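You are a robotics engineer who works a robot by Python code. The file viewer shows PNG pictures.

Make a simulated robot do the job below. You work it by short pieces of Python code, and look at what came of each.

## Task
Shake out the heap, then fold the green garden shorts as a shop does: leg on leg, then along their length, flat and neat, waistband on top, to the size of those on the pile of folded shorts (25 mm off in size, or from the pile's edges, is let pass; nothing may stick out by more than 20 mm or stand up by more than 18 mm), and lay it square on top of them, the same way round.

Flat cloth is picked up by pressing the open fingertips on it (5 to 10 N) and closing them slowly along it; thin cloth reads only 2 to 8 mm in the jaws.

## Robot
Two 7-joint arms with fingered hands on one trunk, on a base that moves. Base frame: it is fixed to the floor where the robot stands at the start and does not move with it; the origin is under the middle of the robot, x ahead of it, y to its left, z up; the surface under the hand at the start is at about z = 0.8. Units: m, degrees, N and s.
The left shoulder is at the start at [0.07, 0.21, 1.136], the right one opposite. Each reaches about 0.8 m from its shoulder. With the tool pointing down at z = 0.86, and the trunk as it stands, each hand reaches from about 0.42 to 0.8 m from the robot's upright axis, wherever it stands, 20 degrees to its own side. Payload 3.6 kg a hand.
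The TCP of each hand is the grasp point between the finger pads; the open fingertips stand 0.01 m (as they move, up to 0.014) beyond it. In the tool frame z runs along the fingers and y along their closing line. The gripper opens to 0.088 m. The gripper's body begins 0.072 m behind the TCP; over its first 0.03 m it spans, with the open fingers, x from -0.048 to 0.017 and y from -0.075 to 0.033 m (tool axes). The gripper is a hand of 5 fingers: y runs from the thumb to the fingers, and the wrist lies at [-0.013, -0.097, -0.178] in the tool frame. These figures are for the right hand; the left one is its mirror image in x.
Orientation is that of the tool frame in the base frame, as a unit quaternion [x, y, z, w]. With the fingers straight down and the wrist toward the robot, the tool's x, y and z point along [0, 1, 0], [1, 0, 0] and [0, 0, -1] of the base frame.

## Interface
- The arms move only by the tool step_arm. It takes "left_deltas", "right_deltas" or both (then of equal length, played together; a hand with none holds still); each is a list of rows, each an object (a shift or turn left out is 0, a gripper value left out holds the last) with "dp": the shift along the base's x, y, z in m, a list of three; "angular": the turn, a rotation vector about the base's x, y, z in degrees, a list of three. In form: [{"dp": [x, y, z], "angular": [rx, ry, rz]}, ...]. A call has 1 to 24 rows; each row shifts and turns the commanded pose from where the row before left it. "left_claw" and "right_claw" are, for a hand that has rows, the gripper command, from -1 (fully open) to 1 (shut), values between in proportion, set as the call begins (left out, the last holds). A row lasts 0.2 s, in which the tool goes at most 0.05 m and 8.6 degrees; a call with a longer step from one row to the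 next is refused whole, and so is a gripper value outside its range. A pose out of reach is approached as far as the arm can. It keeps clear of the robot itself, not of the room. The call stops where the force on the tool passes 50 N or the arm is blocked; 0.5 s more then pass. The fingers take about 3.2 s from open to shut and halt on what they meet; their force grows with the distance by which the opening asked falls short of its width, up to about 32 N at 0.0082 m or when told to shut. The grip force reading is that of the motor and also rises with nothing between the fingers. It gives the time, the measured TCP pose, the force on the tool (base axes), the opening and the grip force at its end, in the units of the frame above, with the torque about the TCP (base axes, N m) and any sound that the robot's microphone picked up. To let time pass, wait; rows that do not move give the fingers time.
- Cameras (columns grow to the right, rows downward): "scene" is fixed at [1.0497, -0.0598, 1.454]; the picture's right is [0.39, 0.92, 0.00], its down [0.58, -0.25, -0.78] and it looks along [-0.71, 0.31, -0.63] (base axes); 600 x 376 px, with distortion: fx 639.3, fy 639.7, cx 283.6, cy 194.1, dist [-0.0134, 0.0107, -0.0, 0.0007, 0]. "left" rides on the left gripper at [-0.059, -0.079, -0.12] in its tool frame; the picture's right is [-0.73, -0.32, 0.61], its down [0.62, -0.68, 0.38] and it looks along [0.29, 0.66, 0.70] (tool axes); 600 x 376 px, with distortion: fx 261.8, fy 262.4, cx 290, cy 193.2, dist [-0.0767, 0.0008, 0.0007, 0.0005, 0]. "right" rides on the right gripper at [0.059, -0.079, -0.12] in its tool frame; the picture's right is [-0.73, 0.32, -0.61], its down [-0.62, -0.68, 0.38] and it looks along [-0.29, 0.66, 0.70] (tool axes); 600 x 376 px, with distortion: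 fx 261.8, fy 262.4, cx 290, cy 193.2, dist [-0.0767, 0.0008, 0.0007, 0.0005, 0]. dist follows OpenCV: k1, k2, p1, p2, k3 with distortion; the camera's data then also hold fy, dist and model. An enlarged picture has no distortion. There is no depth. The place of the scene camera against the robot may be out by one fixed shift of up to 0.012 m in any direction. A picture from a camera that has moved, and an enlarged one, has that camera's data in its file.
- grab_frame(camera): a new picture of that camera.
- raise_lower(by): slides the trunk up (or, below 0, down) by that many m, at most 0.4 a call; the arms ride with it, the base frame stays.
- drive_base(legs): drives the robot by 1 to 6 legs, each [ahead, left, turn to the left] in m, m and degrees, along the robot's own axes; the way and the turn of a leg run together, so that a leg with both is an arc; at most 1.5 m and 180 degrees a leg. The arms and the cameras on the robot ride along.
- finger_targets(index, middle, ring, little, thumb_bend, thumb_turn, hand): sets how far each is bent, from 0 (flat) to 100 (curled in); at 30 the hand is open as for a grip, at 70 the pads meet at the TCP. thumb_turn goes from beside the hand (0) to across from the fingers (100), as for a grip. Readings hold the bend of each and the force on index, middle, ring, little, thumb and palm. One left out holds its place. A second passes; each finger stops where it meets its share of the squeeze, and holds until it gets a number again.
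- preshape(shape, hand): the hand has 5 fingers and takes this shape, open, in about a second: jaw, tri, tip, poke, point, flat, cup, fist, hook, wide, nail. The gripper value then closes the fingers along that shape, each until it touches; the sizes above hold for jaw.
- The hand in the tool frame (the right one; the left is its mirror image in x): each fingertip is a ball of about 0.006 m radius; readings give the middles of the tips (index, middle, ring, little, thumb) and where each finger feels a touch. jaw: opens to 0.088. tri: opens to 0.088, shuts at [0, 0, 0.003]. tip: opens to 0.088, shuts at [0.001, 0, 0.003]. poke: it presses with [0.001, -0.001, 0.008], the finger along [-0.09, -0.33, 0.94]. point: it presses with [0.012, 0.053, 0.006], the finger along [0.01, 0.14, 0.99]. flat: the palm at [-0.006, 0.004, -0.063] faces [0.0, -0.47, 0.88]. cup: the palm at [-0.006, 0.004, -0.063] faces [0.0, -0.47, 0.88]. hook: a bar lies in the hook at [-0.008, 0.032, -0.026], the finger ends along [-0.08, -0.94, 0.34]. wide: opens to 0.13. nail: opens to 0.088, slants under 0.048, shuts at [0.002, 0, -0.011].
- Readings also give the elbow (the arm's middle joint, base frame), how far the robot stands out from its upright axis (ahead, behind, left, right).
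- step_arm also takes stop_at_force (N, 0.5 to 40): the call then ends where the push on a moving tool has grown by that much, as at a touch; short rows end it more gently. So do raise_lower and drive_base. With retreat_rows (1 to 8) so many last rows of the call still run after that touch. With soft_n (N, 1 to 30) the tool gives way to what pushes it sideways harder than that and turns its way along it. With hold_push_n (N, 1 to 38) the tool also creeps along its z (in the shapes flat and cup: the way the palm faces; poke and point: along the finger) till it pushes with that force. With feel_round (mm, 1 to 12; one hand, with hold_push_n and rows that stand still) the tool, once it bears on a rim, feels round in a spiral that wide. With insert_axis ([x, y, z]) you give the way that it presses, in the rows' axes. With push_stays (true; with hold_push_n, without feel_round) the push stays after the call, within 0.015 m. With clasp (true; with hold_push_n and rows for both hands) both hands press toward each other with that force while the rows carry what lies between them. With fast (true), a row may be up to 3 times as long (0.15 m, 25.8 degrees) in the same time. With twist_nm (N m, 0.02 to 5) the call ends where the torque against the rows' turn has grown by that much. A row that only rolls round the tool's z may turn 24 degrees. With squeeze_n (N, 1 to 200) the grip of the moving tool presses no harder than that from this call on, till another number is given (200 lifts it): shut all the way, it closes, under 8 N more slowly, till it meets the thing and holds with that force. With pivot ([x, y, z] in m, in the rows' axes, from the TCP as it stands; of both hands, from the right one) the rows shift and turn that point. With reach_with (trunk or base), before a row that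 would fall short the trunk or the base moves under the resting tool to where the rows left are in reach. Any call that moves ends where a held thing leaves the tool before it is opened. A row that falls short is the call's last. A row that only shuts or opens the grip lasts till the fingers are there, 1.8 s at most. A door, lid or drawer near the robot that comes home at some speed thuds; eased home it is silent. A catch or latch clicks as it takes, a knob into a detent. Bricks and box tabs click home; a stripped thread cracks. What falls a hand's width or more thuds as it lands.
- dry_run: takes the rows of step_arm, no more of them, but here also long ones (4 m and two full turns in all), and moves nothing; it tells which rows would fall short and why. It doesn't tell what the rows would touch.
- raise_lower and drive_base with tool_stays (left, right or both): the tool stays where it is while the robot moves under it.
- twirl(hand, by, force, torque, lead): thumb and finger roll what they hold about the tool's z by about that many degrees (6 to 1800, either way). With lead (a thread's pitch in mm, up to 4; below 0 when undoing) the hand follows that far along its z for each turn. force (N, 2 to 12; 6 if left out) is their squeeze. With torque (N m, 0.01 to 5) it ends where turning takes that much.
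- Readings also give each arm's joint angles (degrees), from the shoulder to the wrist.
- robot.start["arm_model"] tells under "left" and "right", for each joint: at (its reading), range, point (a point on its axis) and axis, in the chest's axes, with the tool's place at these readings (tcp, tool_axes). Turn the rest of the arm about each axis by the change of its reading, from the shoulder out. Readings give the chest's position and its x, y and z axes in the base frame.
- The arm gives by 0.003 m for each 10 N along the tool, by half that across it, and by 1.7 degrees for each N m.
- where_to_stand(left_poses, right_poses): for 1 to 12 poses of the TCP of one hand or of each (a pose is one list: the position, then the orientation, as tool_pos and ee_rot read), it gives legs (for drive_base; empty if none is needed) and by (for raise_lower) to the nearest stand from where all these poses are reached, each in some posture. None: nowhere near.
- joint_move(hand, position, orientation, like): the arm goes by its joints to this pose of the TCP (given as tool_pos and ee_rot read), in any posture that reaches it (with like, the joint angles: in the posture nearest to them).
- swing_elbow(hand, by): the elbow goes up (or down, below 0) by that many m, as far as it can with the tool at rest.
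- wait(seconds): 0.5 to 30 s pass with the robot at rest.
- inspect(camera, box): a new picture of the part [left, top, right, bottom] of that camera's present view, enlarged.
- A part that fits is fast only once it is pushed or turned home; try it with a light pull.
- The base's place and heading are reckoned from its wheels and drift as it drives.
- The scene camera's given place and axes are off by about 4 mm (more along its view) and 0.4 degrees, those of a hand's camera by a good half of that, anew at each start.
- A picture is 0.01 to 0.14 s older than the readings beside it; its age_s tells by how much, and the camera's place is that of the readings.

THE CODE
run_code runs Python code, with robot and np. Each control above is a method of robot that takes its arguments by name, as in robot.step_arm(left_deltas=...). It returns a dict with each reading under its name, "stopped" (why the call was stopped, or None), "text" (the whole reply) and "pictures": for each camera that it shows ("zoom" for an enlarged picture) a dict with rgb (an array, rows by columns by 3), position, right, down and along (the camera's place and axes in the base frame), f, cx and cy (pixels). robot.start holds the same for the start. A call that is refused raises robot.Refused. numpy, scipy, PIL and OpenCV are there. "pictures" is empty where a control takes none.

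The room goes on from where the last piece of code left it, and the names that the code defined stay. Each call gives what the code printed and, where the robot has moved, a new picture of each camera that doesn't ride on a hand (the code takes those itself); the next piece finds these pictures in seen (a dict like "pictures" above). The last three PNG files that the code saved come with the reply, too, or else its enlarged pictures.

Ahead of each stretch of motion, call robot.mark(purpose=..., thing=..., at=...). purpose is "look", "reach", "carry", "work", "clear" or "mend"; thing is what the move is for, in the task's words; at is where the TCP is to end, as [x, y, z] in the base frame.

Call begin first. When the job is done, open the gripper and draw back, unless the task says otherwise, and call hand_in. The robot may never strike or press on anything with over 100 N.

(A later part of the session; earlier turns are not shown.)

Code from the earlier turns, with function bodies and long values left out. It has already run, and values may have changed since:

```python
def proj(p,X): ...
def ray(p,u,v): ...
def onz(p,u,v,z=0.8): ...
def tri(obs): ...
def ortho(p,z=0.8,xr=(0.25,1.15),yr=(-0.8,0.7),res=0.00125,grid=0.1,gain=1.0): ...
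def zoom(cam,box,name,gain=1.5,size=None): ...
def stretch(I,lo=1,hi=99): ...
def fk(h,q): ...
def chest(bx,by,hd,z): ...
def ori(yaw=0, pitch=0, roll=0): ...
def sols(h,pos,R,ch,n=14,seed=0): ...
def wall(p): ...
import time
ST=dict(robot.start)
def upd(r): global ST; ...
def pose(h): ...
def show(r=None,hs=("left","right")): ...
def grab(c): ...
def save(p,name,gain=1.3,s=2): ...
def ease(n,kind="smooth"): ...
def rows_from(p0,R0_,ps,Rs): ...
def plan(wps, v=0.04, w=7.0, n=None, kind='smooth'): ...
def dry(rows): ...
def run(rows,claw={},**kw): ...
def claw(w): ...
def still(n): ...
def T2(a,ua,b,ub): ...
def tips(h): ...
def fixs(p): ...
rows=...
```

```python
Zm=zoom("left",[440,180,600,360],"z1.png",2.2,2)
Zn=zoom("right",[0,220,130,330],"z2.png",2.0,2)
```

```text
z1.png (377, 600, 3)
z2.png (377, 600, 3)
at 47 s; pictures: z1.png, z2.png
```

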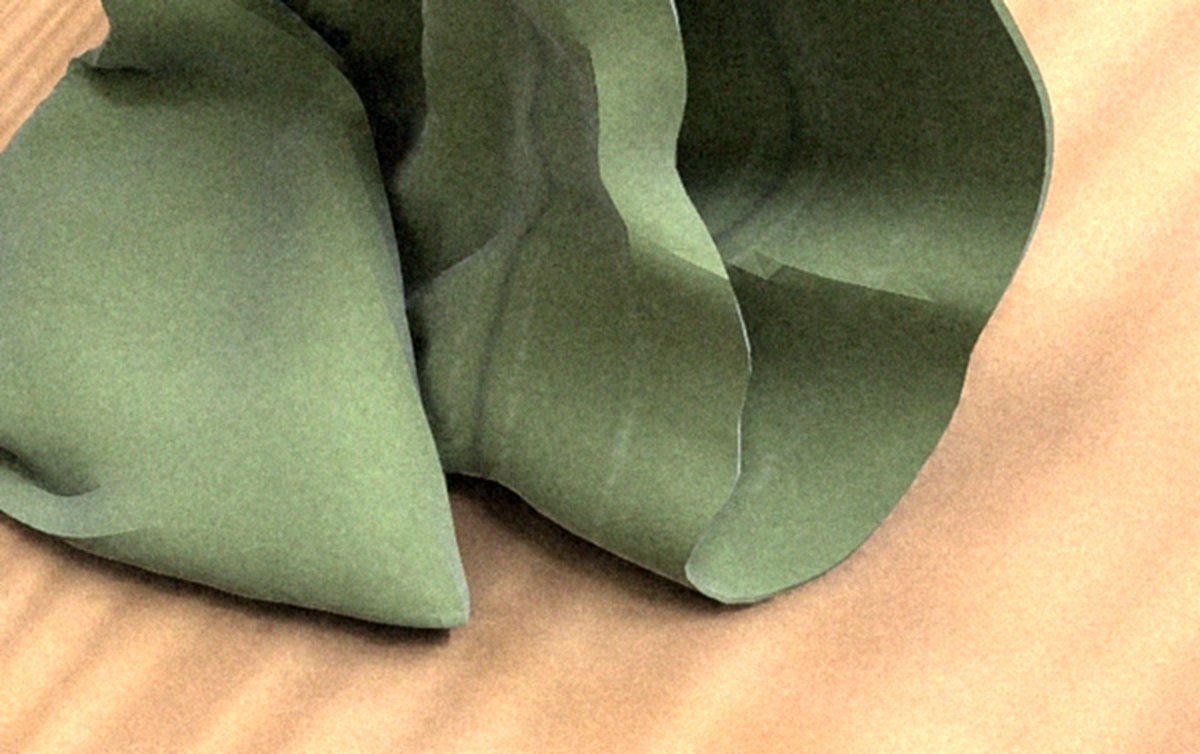

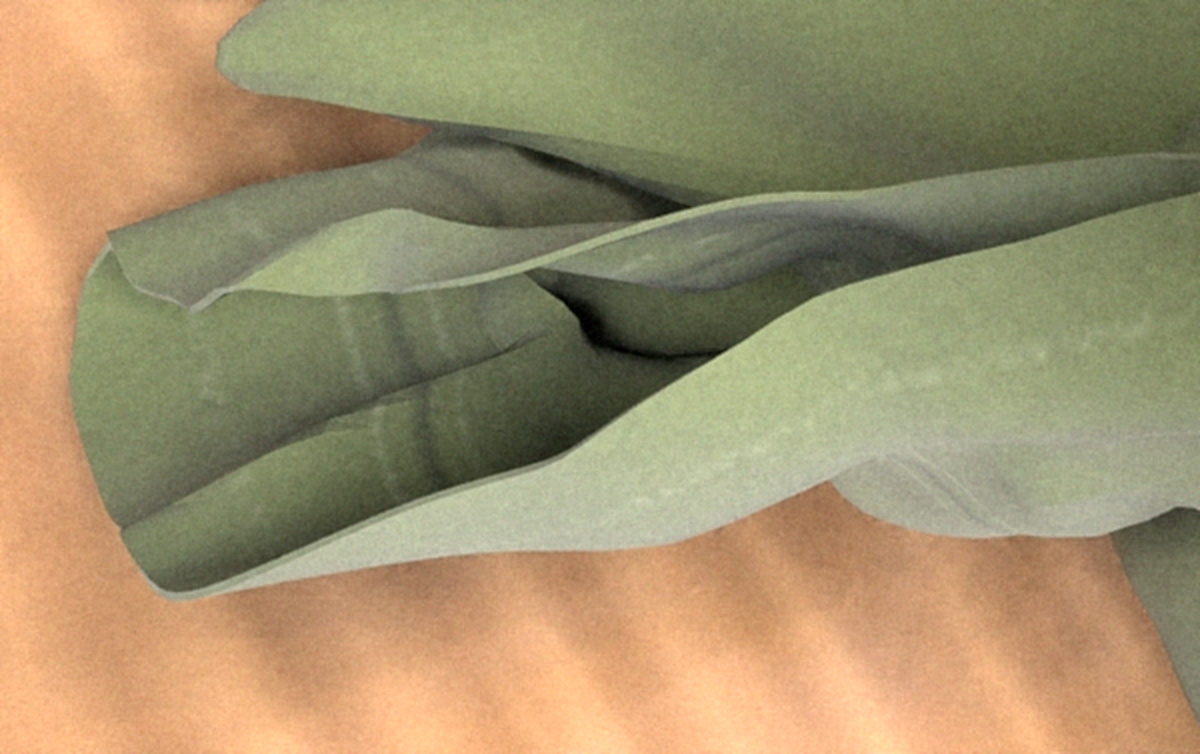

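```python
print("C",T2(Zm,(975,345),Zn,(122,527)))
print("low fold",T2(Zm,(688,578),Zn,(108,235)))
print("upper kink",T2(Zm,(745,365),Zn,(192,308)))
print("lower bulge",T2(Zm,(1045,120),Zn,(170,598)))
Zo=zoom("left",[420,0,600,200],"z1.png",2.6,2)
Zp=zoom("right",[110,205,300,330],"z2.png",2.2,2)
Zq=fixs(zoom("scene",[80,130,300,310],"z3.png",2.8,2))
```

```text
C (array([0.4606, 0.1134, 0.8319]), [array([-19.5,  -5. ]), array([-18.7,  10.2])])
low fold (array([0.4731, 0.1727, 0.8146]), [array([-15.3,  -6.8]), array([-16.6,   8. ])])
upper kink (array([0.4729, 0.1401, 0.8479]), [array([-14.9,  -4.5]), array([-15.4,   8.2])])
lower bulge (array([0.4578, 0.0886, 0.8675]), [array([-17.2,  -2.2]), array([-15.8,   9.2])])
z1.png (377, 600, 3)
z2.png (377, 600, 3)
z3.png (377, 600, 3)
at 47 s; pictures: z1.png, z2.png, z3.png
```

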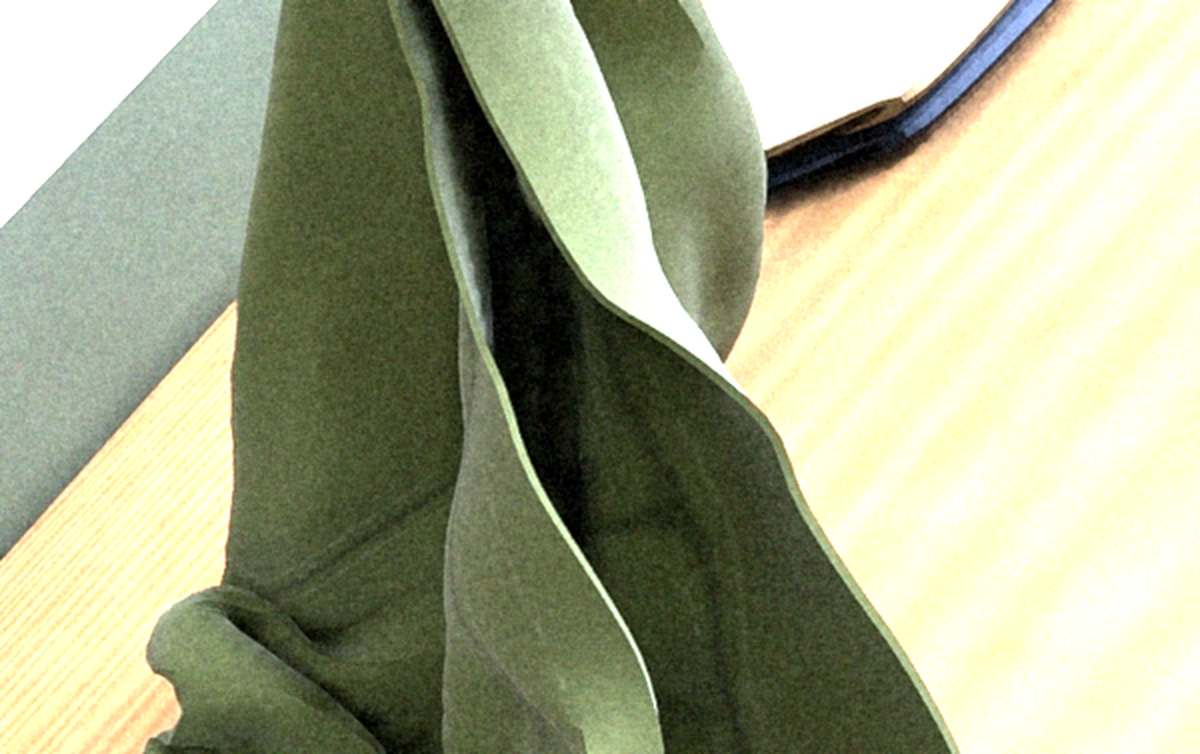

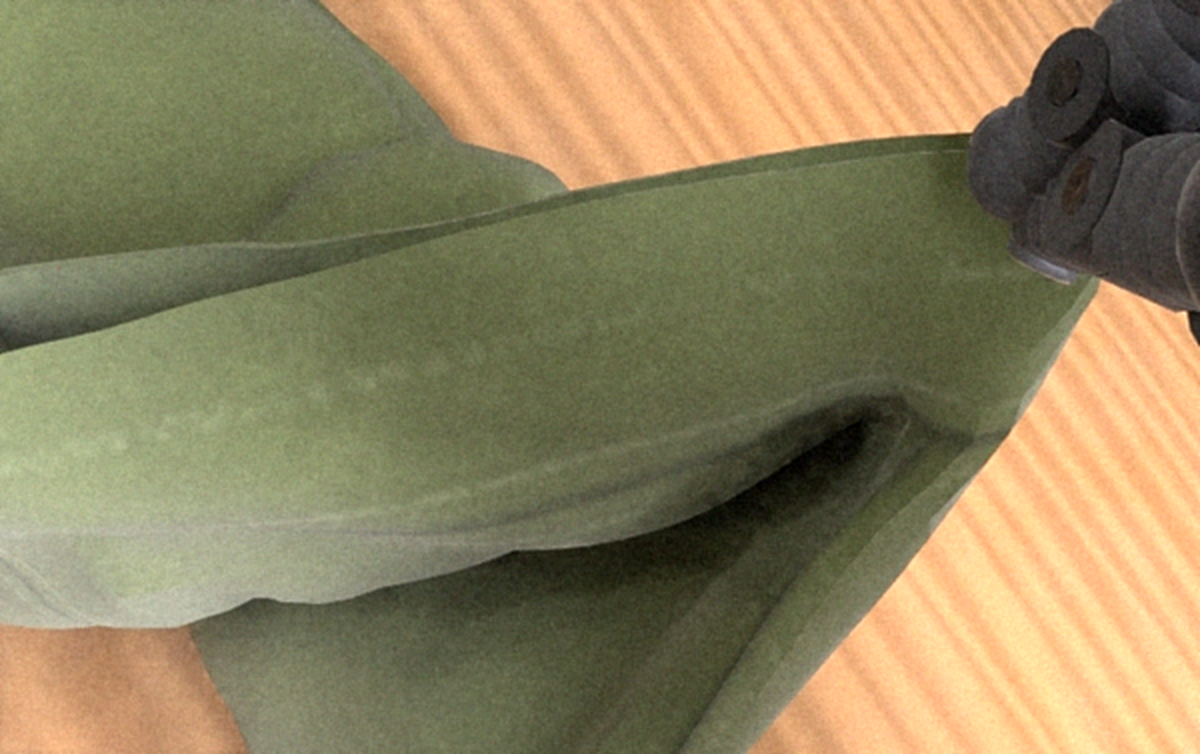

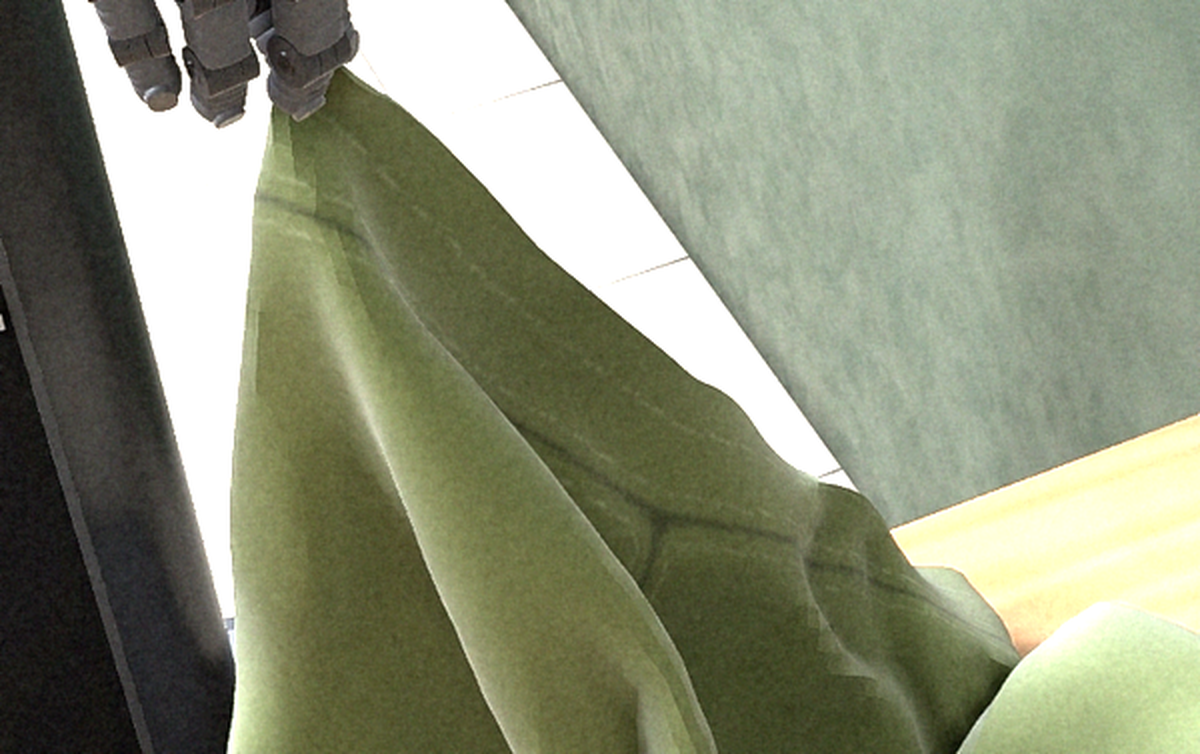

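```python
A=tips("right")[[1,4]].mean(0); print("A",A)
Tl=T2(Zo,(685,517),Zn,(885,450)); print("T lower",Tl,np.linalg.norm(Tl[0]-A))
d=ray(Zq,657/2,518/2)
for t in np.arange(0.68,0.82,0.02):
    X=Zq["position"]+t*d; print(X,round(np.linalg.norm(X-A),3),proj(Zo,X)*2,proj(Zn,X)*2)
zoom("left",[500,100,600,190],"z1.png",5,2);
zoom("right",[60,240,130,320],"z2.png",2.0,2);
```

```text
A [ 0.5427 -0.0128  1.117 ]
T lower (array([0.5147, 0.0528, 0.9107]), [array([-32.,  -1.]), array([-35. ,  28.6])]) 0.21833826860872838
[0.5692 0.0456 0.9834] 0.148 [319.0021 327.4363] [1349.7207  206.8227]
[0.5552 0.0489 0.9695] 0.16 [377.1949 360.5162] [1227.2707  259.753 ]
[0.5412 0.0522 0.9556] 0.174 [440.7482 396.6433] [1098.9379  315.2261]
[0.5272 0.0555 0.9417] 0.189 [510.4387 436.2591] [964.288  373.4299]
[0.5132 0.0588 0.9278] 0.204 [587.2003 479.8946] [822.8428 434.5711]
[0.4992 0.0621 0.9139] 0.221 [672.1668 528.1941] [674.0744 498.8777]
[0.4852 0.0654 0.9   ] 0.238 [766.7279 581.9477] [517.3992 566.6022]
z1.png (377, 600, 3)
z2.png (377, 600, 3)
at 47 s; pictures: z1.png, z2.png
```

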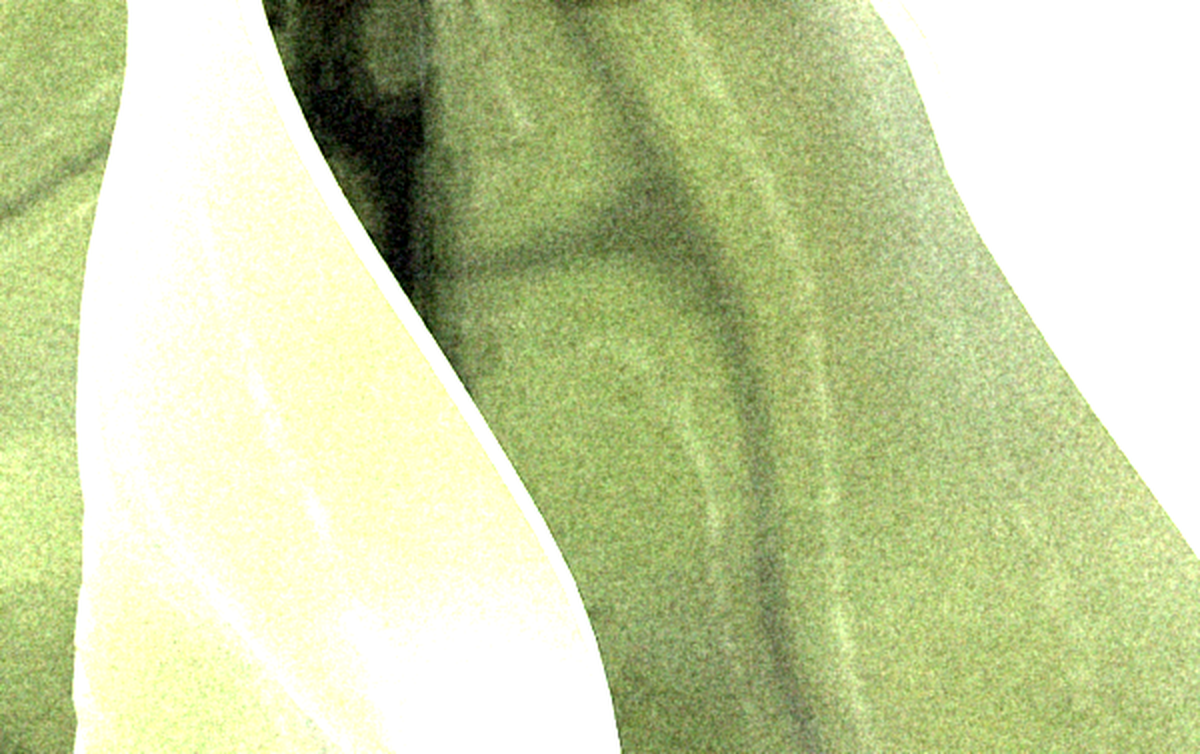

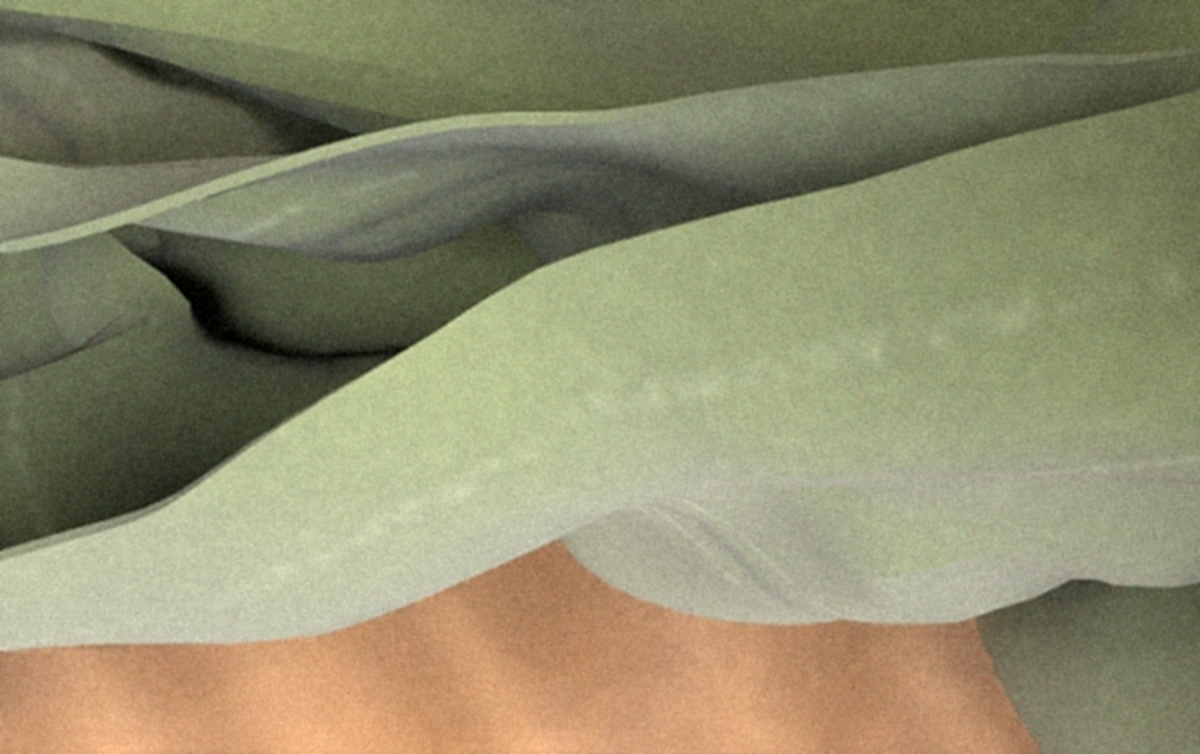

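```python
robot.mark(purpose="work",thing="lift the green garden shorts by the waistband's end",at=[0.62,-0.01,1.31])
rows=plan({"right":[([0.57,-0.01,1.21],ori(32,36)),([0.62,-0.01,1.31],ori(35,52))]},v=0.025)
if dry(rows):
    run(rows); show(); print(ST["right_fingertips"])
    time.sleep(1.0)
    L4=grab("left"); save(L4,"a.png",1.6); R4=grab("right"); save(R4,"b.png",1.6)
```

```text
dry: 10 rows: every row is in reach
  >> ["right joints allow a turn about the tool's z of: [90.0, -20.0]"]
t 49.8 stopped None base [0.0207, -0.1648, 0.0] chest z 1.1375
  left [0.5102 0.2499 1.0001] ypr [-18.   28.1   0.1] F [-1.3, -2.0, 0.8] w 0.0605 g 0.0 ff [0.0, 0.1, 0.0, 0.1, 0.0, 0.0]
     q [88.3, 100.6, -93.1, 114.3, 99.3, -20.8, -12.2] elbow [0.062, 0.353, 1.137] wall 0.128
  right [ 0.6206 -0.0105  1.3106] ypr [35.4 52.  -0.4] F [1.3, 0.9, -3.0] w 0.0 g 13.7 ff [0.1, 0.1, 0.0, 0.1, 0.1, 0.0]
     q [110.6, 10.2, -78.4, 82.8, -142.1, 45.3, -115.3] elbow [0.374, -0.401, 1.2511] wall 0.912
[[0.0073, -0.0023, 0.002], [-0.0087, 0.0034, 0.0047], [-0.023, -0.0014, -0.0005], [-0.0353, 0.0001, -0.01], [-0.0006, -0.003, 0.0022]]
at 52 s; pictures: scene, a.png, b.png
```

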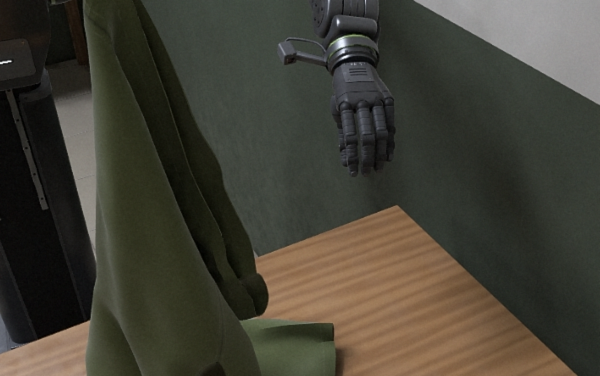

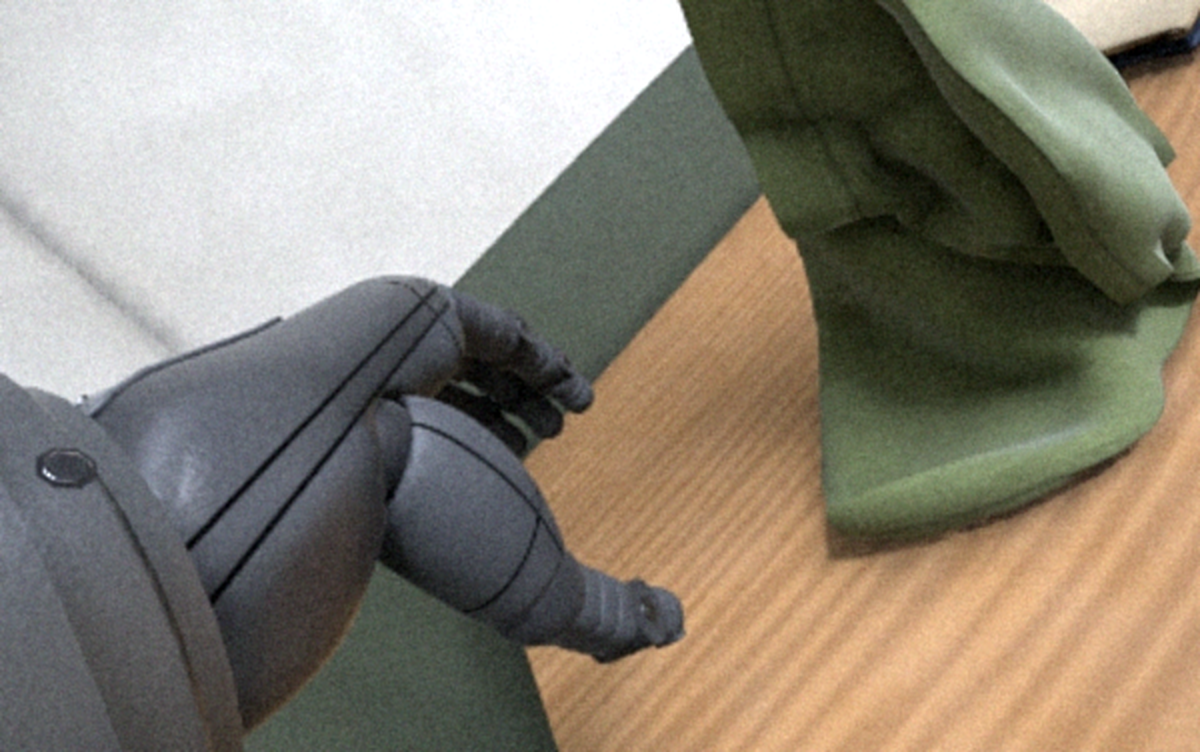

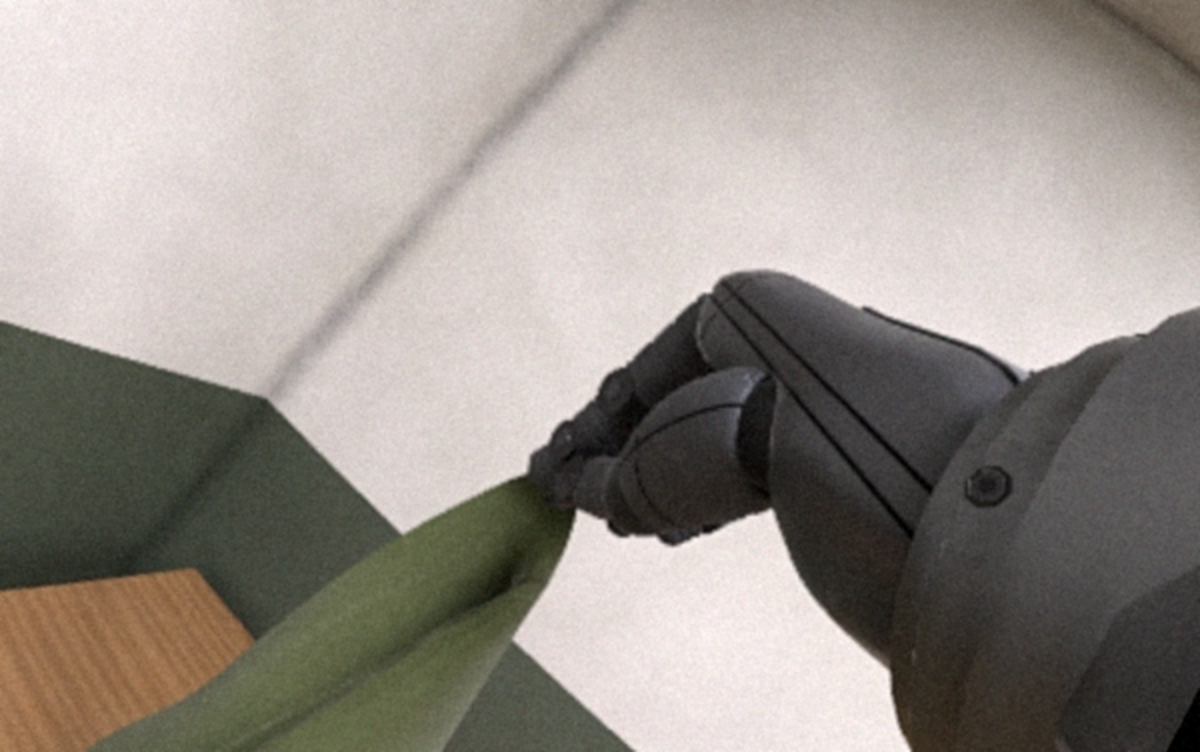

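```python
Zr=zoom("left",[470,30,600,180],"z1.png",2.0,2)
Zs=fixs(zoom("scene",[170,210,310,340],"z2.png",3.5,2))
Zt=fixs(zoom("scene",[60,0,360,376],"z3.png",2.8,2))
```

```text
z1.png (377, 600, 3)
z2.png (377, 600, 3)
z3.png (377, 600, 3)
at 55 s; pictures: z1.png, z2.png, z3.png
```

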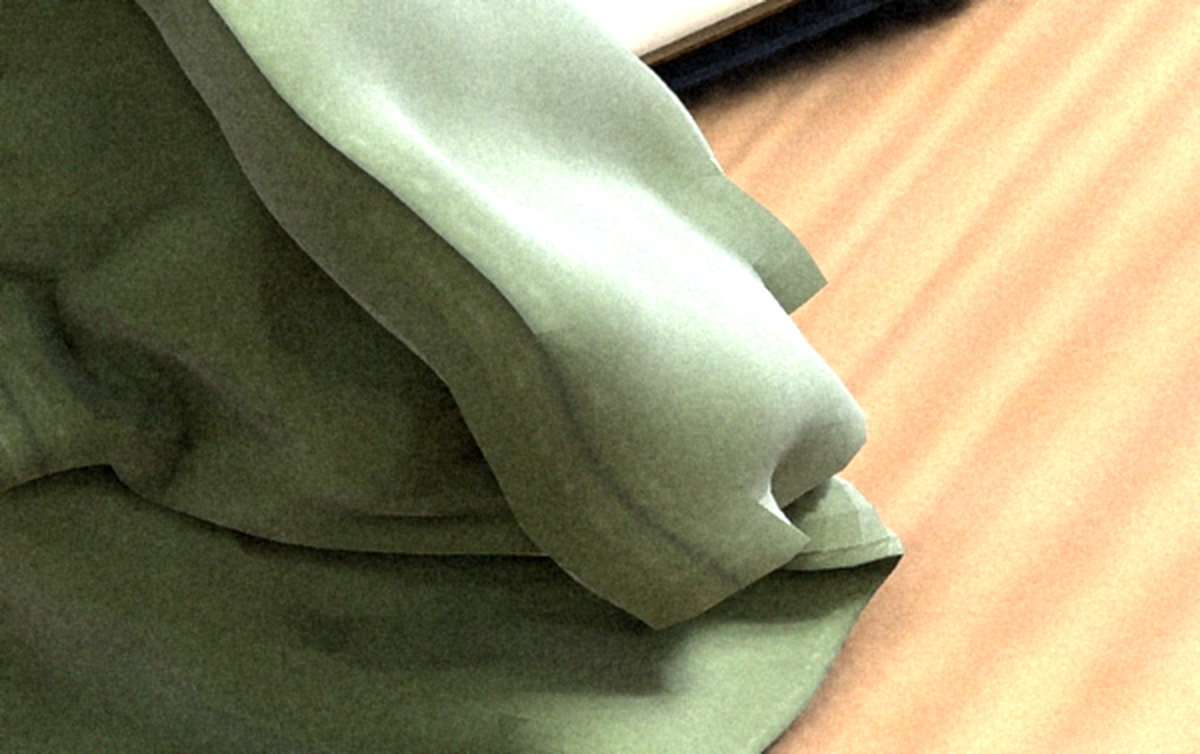

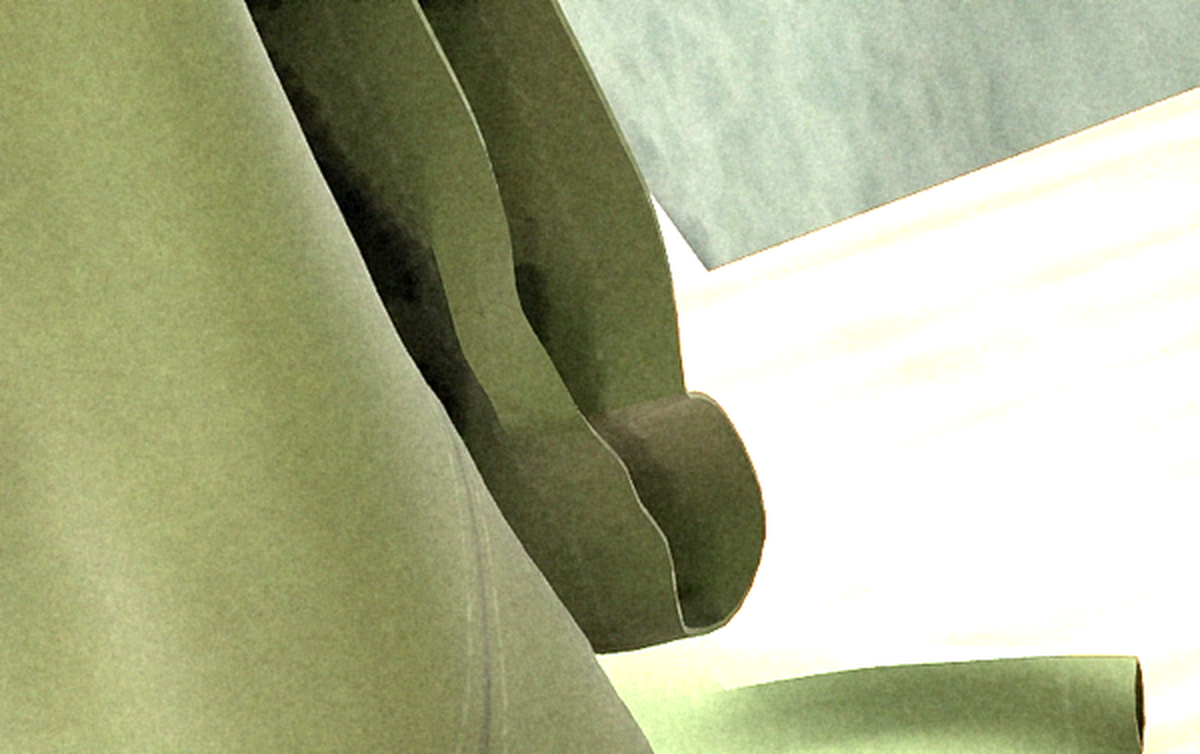

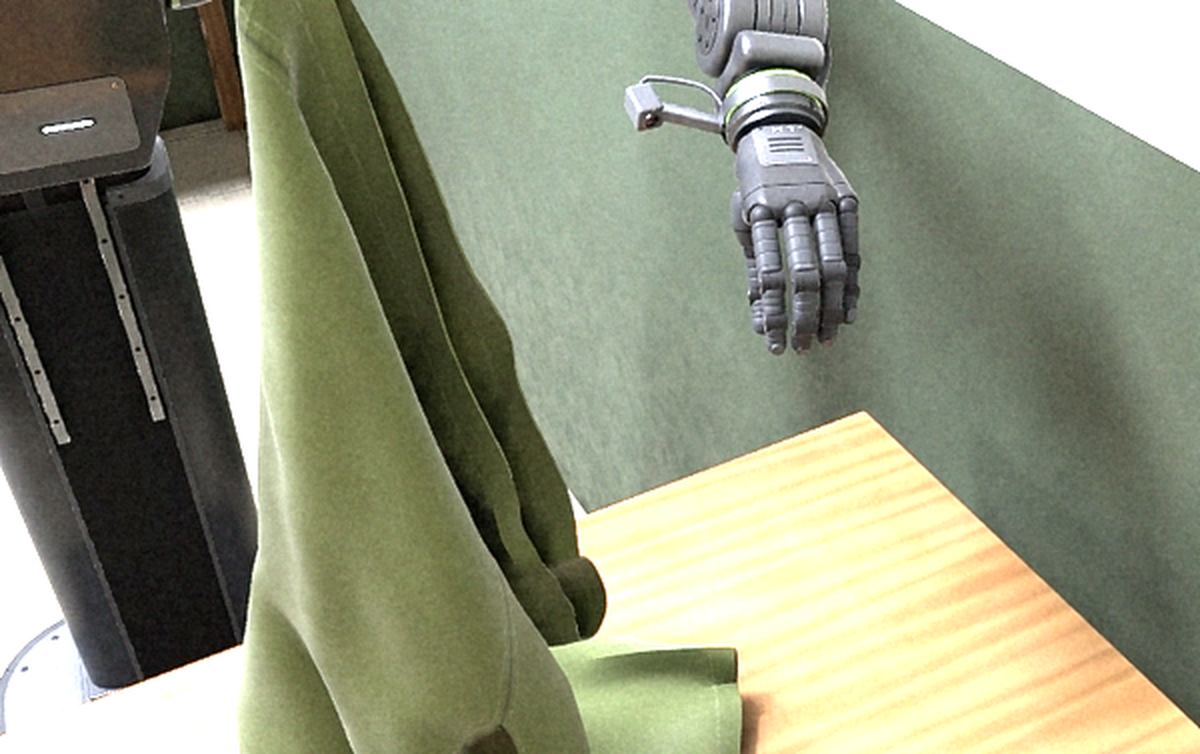

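```python
print("D",T2(Zr,(657,630),Zs,(688,632)))
print("D'",T2(Zr,(657,630),Zs,(725,625)))
print("bulge",T2(Zr,(520,525),Zs,(765,520)))
print("C kink",T2(Zr,(450,385),Zs,(688,393)))
for uv in [(808,540),(742,585),(770,490)]:
    for uv2 in [(600,652)]:
        print(uv,T2(Zr,uv,Zs,uv2))
def epi(a,ua,b,ts):
    d=ray(a,ua[0]/2,ua[1]/2)
    for t in ts:
        X=a["position"]+t*d; print("   ",X,(proj(b,X)*2).round(0))
for uv in [(657,630),(742,585),(808,540),(520,525)]:
    print(uv); epi(Zr,uv,Zs,[0.26,0.28,0.30,0.32])
```

```text
D (array([0.5421, 0.0723, 0.8582]), [array([-105.7,   60.7]), array([-84.8, -34.7])])
D' (array([0.5423, 0.0773, 0.8603]), [array([-115.8,   65.5]), array([-92.1, -37.8])])
bulge (array([0.5489, 0.0847, 0.8963]), [array([-108.4,   72.6]), array([-94.2, -38.2])])
C kink (array([0.5451, 0.0782, 0.9304]), [array([-89.3,  73.6]), array([-78.7, -35.6])])
(808, 540) (array([0.5339, 0.0531, 0.8585]), [array([-129.5,   76.2]), array([-90.6, -45.2])])
(742, 585) (array([0.5371, 0.0562, 0.8552]), [array([-107.5,   63.3]), array([-80.6, -36.9])])
(770, 490) (array([0.5395, 0.0503, 0.8675]), [array([-129.5,   81.1]), array([-94.4, -48.1])])
(657, 630)
    [0.4937 0.0759 0.9029] [447. 257.]
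    [0.5031 0.0638 0.8901] [411. 344.]
    [0.5124 0.0516 0.8772] [374. 433.]
    [0.5218 0.0395 0.8644] [337. 522.]
(742, 585)
    [0.4869 0.0682 0.9055] [402. 237.]
    [0.4957 0.0555 0.8929] [362. 323.]
    [0.5046 0.0427 0.8803] [322. 410.]
    [0.5135 0.03   0.8677] [281. 497.]
(808, 540)
    [0.4821 0.0619 0.9088] [365. 220.]
    [0.4906 0.0487 0.8964] [322. 305.]
    [0.4991 0.0355 0.884 ] [279. 390.]
    [0.5076 0.0223 0.8716] [236. 476.]
(520, 525)
    [0.5098 0.0702 0.922 ] [439. 248.]
    [0.5204 0.0577 0.9107] [401. 339.]
    [0.5311 0.0451 0.8993] [362. 430.]
    [0.5417 0.0325 0.888 ] [323. 523.]
at 55 s; pictures: none, as the robot has not moved
```

```python
A=tips("right")[[1,4]].mean(0); print(A)
L5=grab("left")
for uv in [(688,632),(688,393),(765,520)]:
    d=ray(Zs,uv[0]/2,uv[1]/2); print(uv)
    for t in np.arange(0.62,0.8,0.03):
        X=Zs["position"]+t*d; print("  ",X,round(np.linalg.norm(X-A),3),(proj(L5,X)*2).round(0),(proj(Zr,X)*2).round(0))
Zu=zoom("left",[330,0,600,200],"z1.png",3.0,2)
save(L5,"a.png",2.4); save(grab("scene"),"b.png",2.4)
```

```text
[ 0.6256 -0.0127  1.3087]
(688, 632)
   [0.6698 0.0647 0.9803] 0.34 [763. 181.] [-165.  401.]
   [0.6517 0.0711 0.9573] 0.362 [795. 214.] [-101.  466.]
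   [0.6335 0.0774 0.9343] 0.385 [830. 250.] [-32. 536.]
   [0.6154 0.0838 0.9112] 0.409 [866. 288.] [ 42. 611.]
   [0.5972 0.0901 0.8882] 0.434 [904. 329.] [121. 692.]
   [0.5791 0.0965 0.8652] 0.459 [944. 373.] [207. 779.]
   [0.5609 0.1028 0.8421] 0.485 [986. 419.] [300. 873.]
(688, 393)
   [0.6429 0.0759 1.0062] 0.316 [748. 151.] [-193.  340.]
   [0.6235 0.0828 0.9844] 0.338 [784. 185.] [-122.  408.]
   [0.604  0.0897 0.9626] 0.362 [822. 223.] [-46. 482.]
   [0.5846 0.0966 0.9408] 0.386 [864. 264.] [ 39. 564.]
   [0.5651 0.1035 0.9191] 0.411 [909. 310.] [132. 654.]
   [0.5457 0.1104 0.8973] 0.437 [957. 360.] [235. 754.]
   [0.5262 0.1173 0.8755] 0.463 [1007.  415.] [350. 865.]
(765, 520)
   [0.6618 0.0818 0.9918] 0.333 [739. 184.] [-212.  407.]
   [0.6433 0.089  0.9694] 0.355 [771. 218.] [-149.  476.]
   [0.6248 0.0962 0.9469] 0.378 [805. 256.] [-82. 550.]
   [0.6062 0.1033 0.9244] 0.402 [842. 297.] [ -9. 629.]
   [0.5877 0.1105 0.9019] 0.427 [880. 341.] [ 71. 716.]
   [0.5692 0.1177 0.8795] 0.452 [921. 388.] [157. 810.]
   [0.5506 0.1249 0.857 ] 0.478 [964. 439.] [251. 912.]
z1.png (377, 600, 3)
at 55 s; pictures: z1.png, a.png, b.png
```

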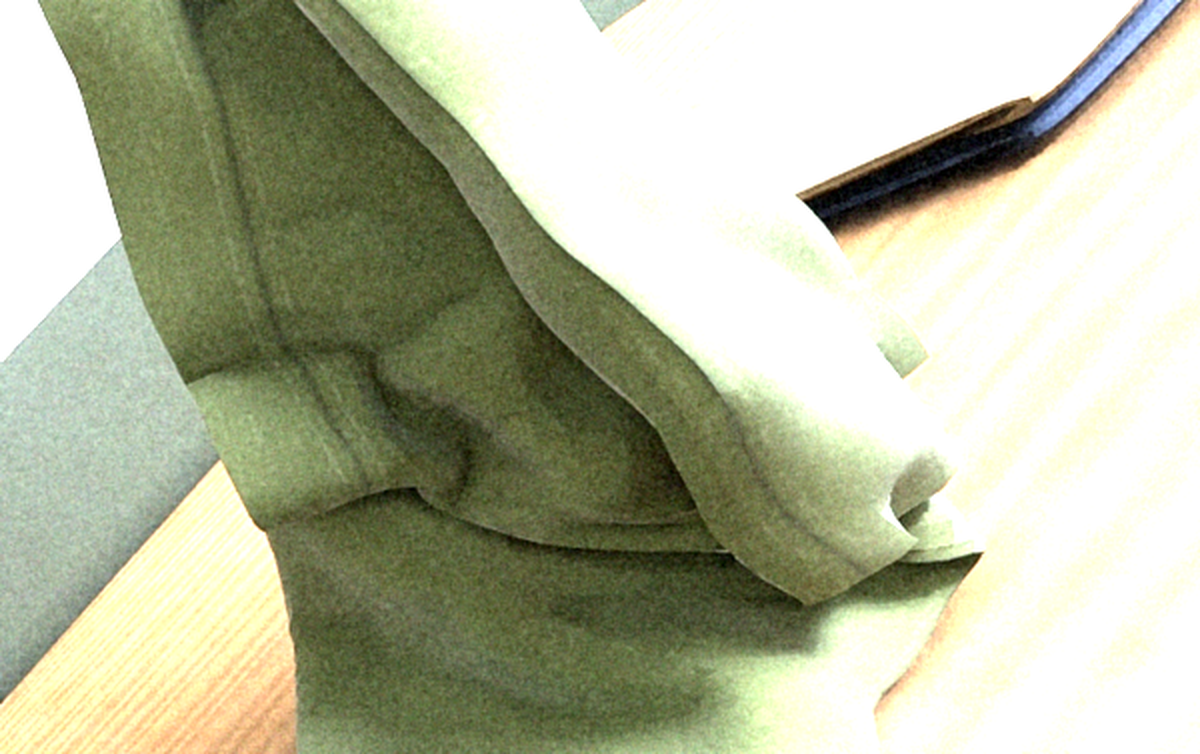

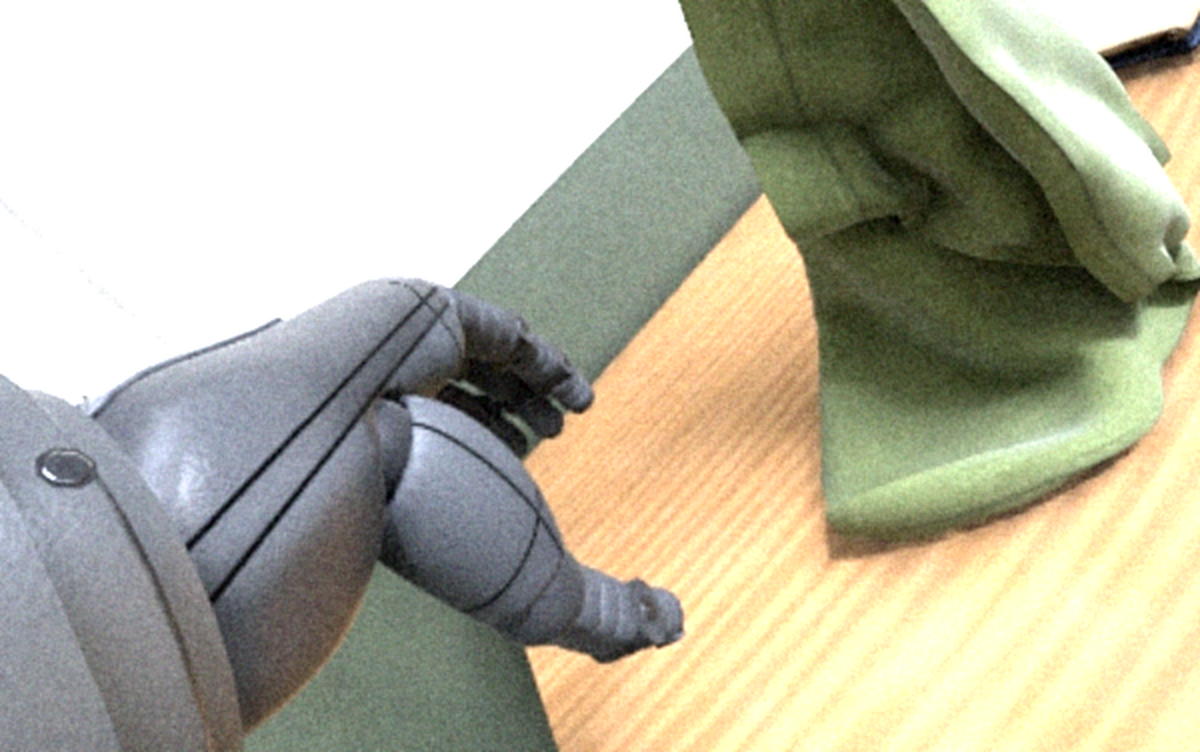

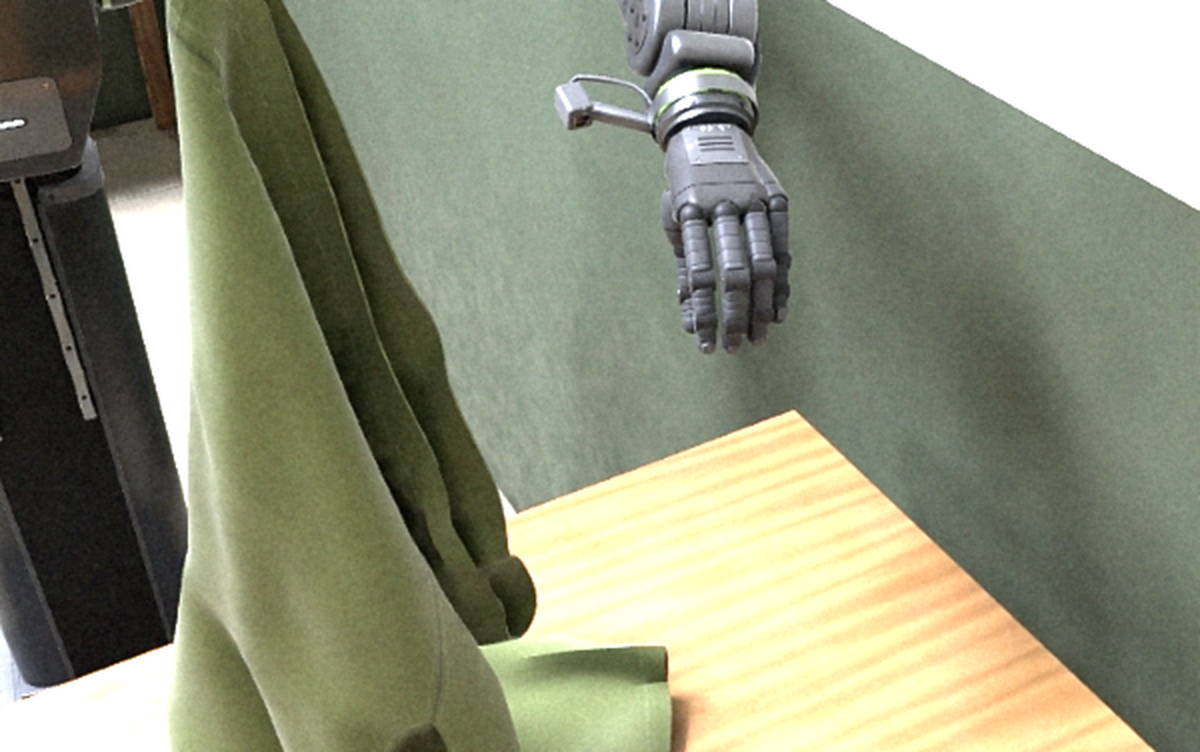

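```python
print("D",T2(Zu,(265,527),Zs,(688,632)))
print("D'",T2(Zu,(258,520),Zs,(735,615)))
print("bulge",T2(Zu,(225,455),Zs,(765,520)))
print("C kink",T2(Zu,(188,385),Zs,(688,393)))
print("C inner",T2(Zu,(290,352),Zs,(600,420)))
print("seam end",T2(Zu,(368,495),Zs,(600,652)))
print("edge up",T2(Zu,(122,235),Zs,(650,195)))
zoom("left",[360,40,480,140],"z1.png",3.5,2);
```

```text
D (array([0.6459, 0.0782, 0.9468]), [array([ 4.9, -4.4]), array([13.9,  1.5])])
D' (array([0.647 , 0.0826, 0.9511]), [array([ 1. , -0.9]), array([2.9, 0.3])])
bulge (array([0.6499, 0.0819, 0.9802]), [array([-4.4,  4.2]), array([-12.5,  -1.6])])
C kink (array([0.6473, 0.0741, 1.0113]), [array([-0.3,  0.3]), array([-0.8, -0.1])])
C inner (array([0.6275, 0.0571, 0.9959]), [array([-8.8, 10.6]), array([-23.4,  -7. ])])
seam end (array([0.6279, 0.058 , 0.9332]), [array([-4.8,  4.5]), array([-11.8,  -2.7])])
edge up (array([0.6522, 0.063 , 1.0662]), [array([-4.2,  6.5]), array([-14.8,  -4.2])])
z1.png (377, 600, 3)
at 55 s; pictures: z1.png
```

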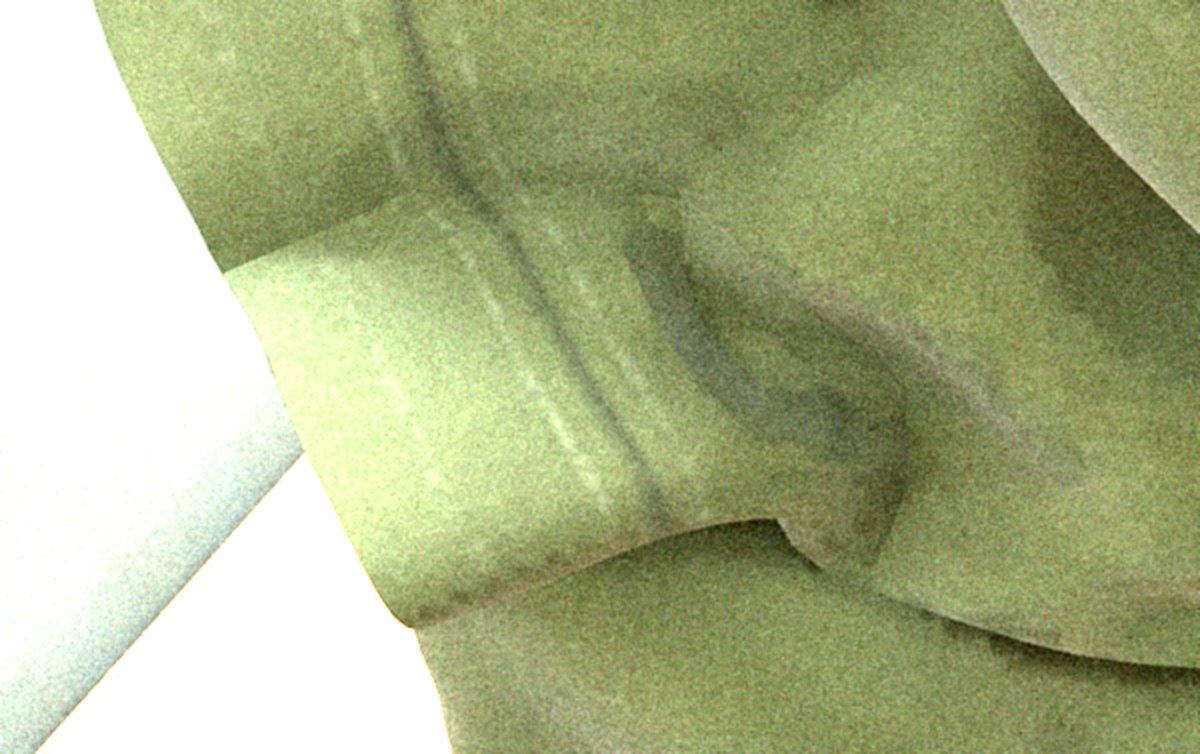

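```python
robot.mark(purpose="work",thing="lift the green garden shorts clear of the table",at=[0.58,-0.01,1.53])
r=upd(robot.raise_lower(by=0.2)); show()
p,_=pose("right")
rows=plan({"right":[([0.58,-0.01,1.53],ori(68,52))]},v=0.02,w=5)
if dry(rows):
    run(rows); show(); print(ST["right_fingertips"])
```

```text
t 57.8 stopped None base [0.0207, -0.1648, 0.0] chest z 1.3379
  left [0.5096 0.25   1.1988] ypr [-18.   28.1  -0.1] F [-1.2, -1.6, 0.8] w 0.0605 g 0.2 ff [0.0, 0.0, 0.0, 0.1, 0.0, 0.0]
     q [89.6, 100.8, -94.6, 114.4, 99.0, -20.7, -12.2] elbow [0.061, 0.353, 1.336] wall 0.128
  right [ 0.621  -0.0102  1.5094] ypr [35.3 51.9 -0.3] F [1.8, 1.1, -3.9] w 0.0 g 14.2 ff [0.0, 0.0, 0.0, 0.0, 0.0, 0.0]
     q [110.3, 10.2, -78.2, 83.0, -142.6, 45.5, -115.1] elbow [0.374, -0.401, 1.45] wall 0.912
dry: 9 rows: every row is in reach
  >> ["right joints allow a turn about the tool's z of: [130.0, -50.0]"]
t 60.9 stopped None base [0.0207, -0.1648, 0.0] chest z 1.3375
  left [0.51   0.2504 1.2001] ypr [-18.1  28.1  -0.1] F [-0.9, -1.9, 0.8] w 0.0605 g 0.2 ff [0.1, 0.0, 0.0, 0.0, 0.0, 0.0]
     q [89.8, 100.7, -94.4, 114.3, 99.2, -21.1, -12.2] elbow [0.061, 0.353, 1.336] wall 0.128
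  right [ 0.5795 -0.0097  1.5302] ypr [67.6 52.2  0.1] F [1.6, 1.6, -1.8] w 0.0 g 14.2 ff [0.0, 0.0, 0.0, 0.0, 0.0, 0.0]
     q [136.8, 11.8, -120.3, 75.1, -129.1, -17.9, -93.1] elbow [0.308, -0.413, 1.55] wall 0.917
[[0.0073, -0.0023, 0.002], [-0.0087, 0.0034, 0.0047], [-0.023, -0.0014, -0.0005], [-0.0353, 0.0001, -0.01], [-0.0012, -0.0018, 0.0019]]
at 61 s; pictures: scene
```

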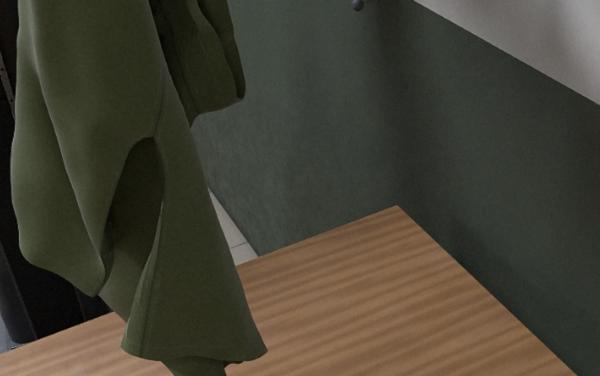

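```python
L5=grab("left"); save(L5,"a.png",2.0); S5=fixs(grab("scene")); save(S5,"b.png",2.2)
```

```text
at 63 s; pictures: a.png, b.png
```

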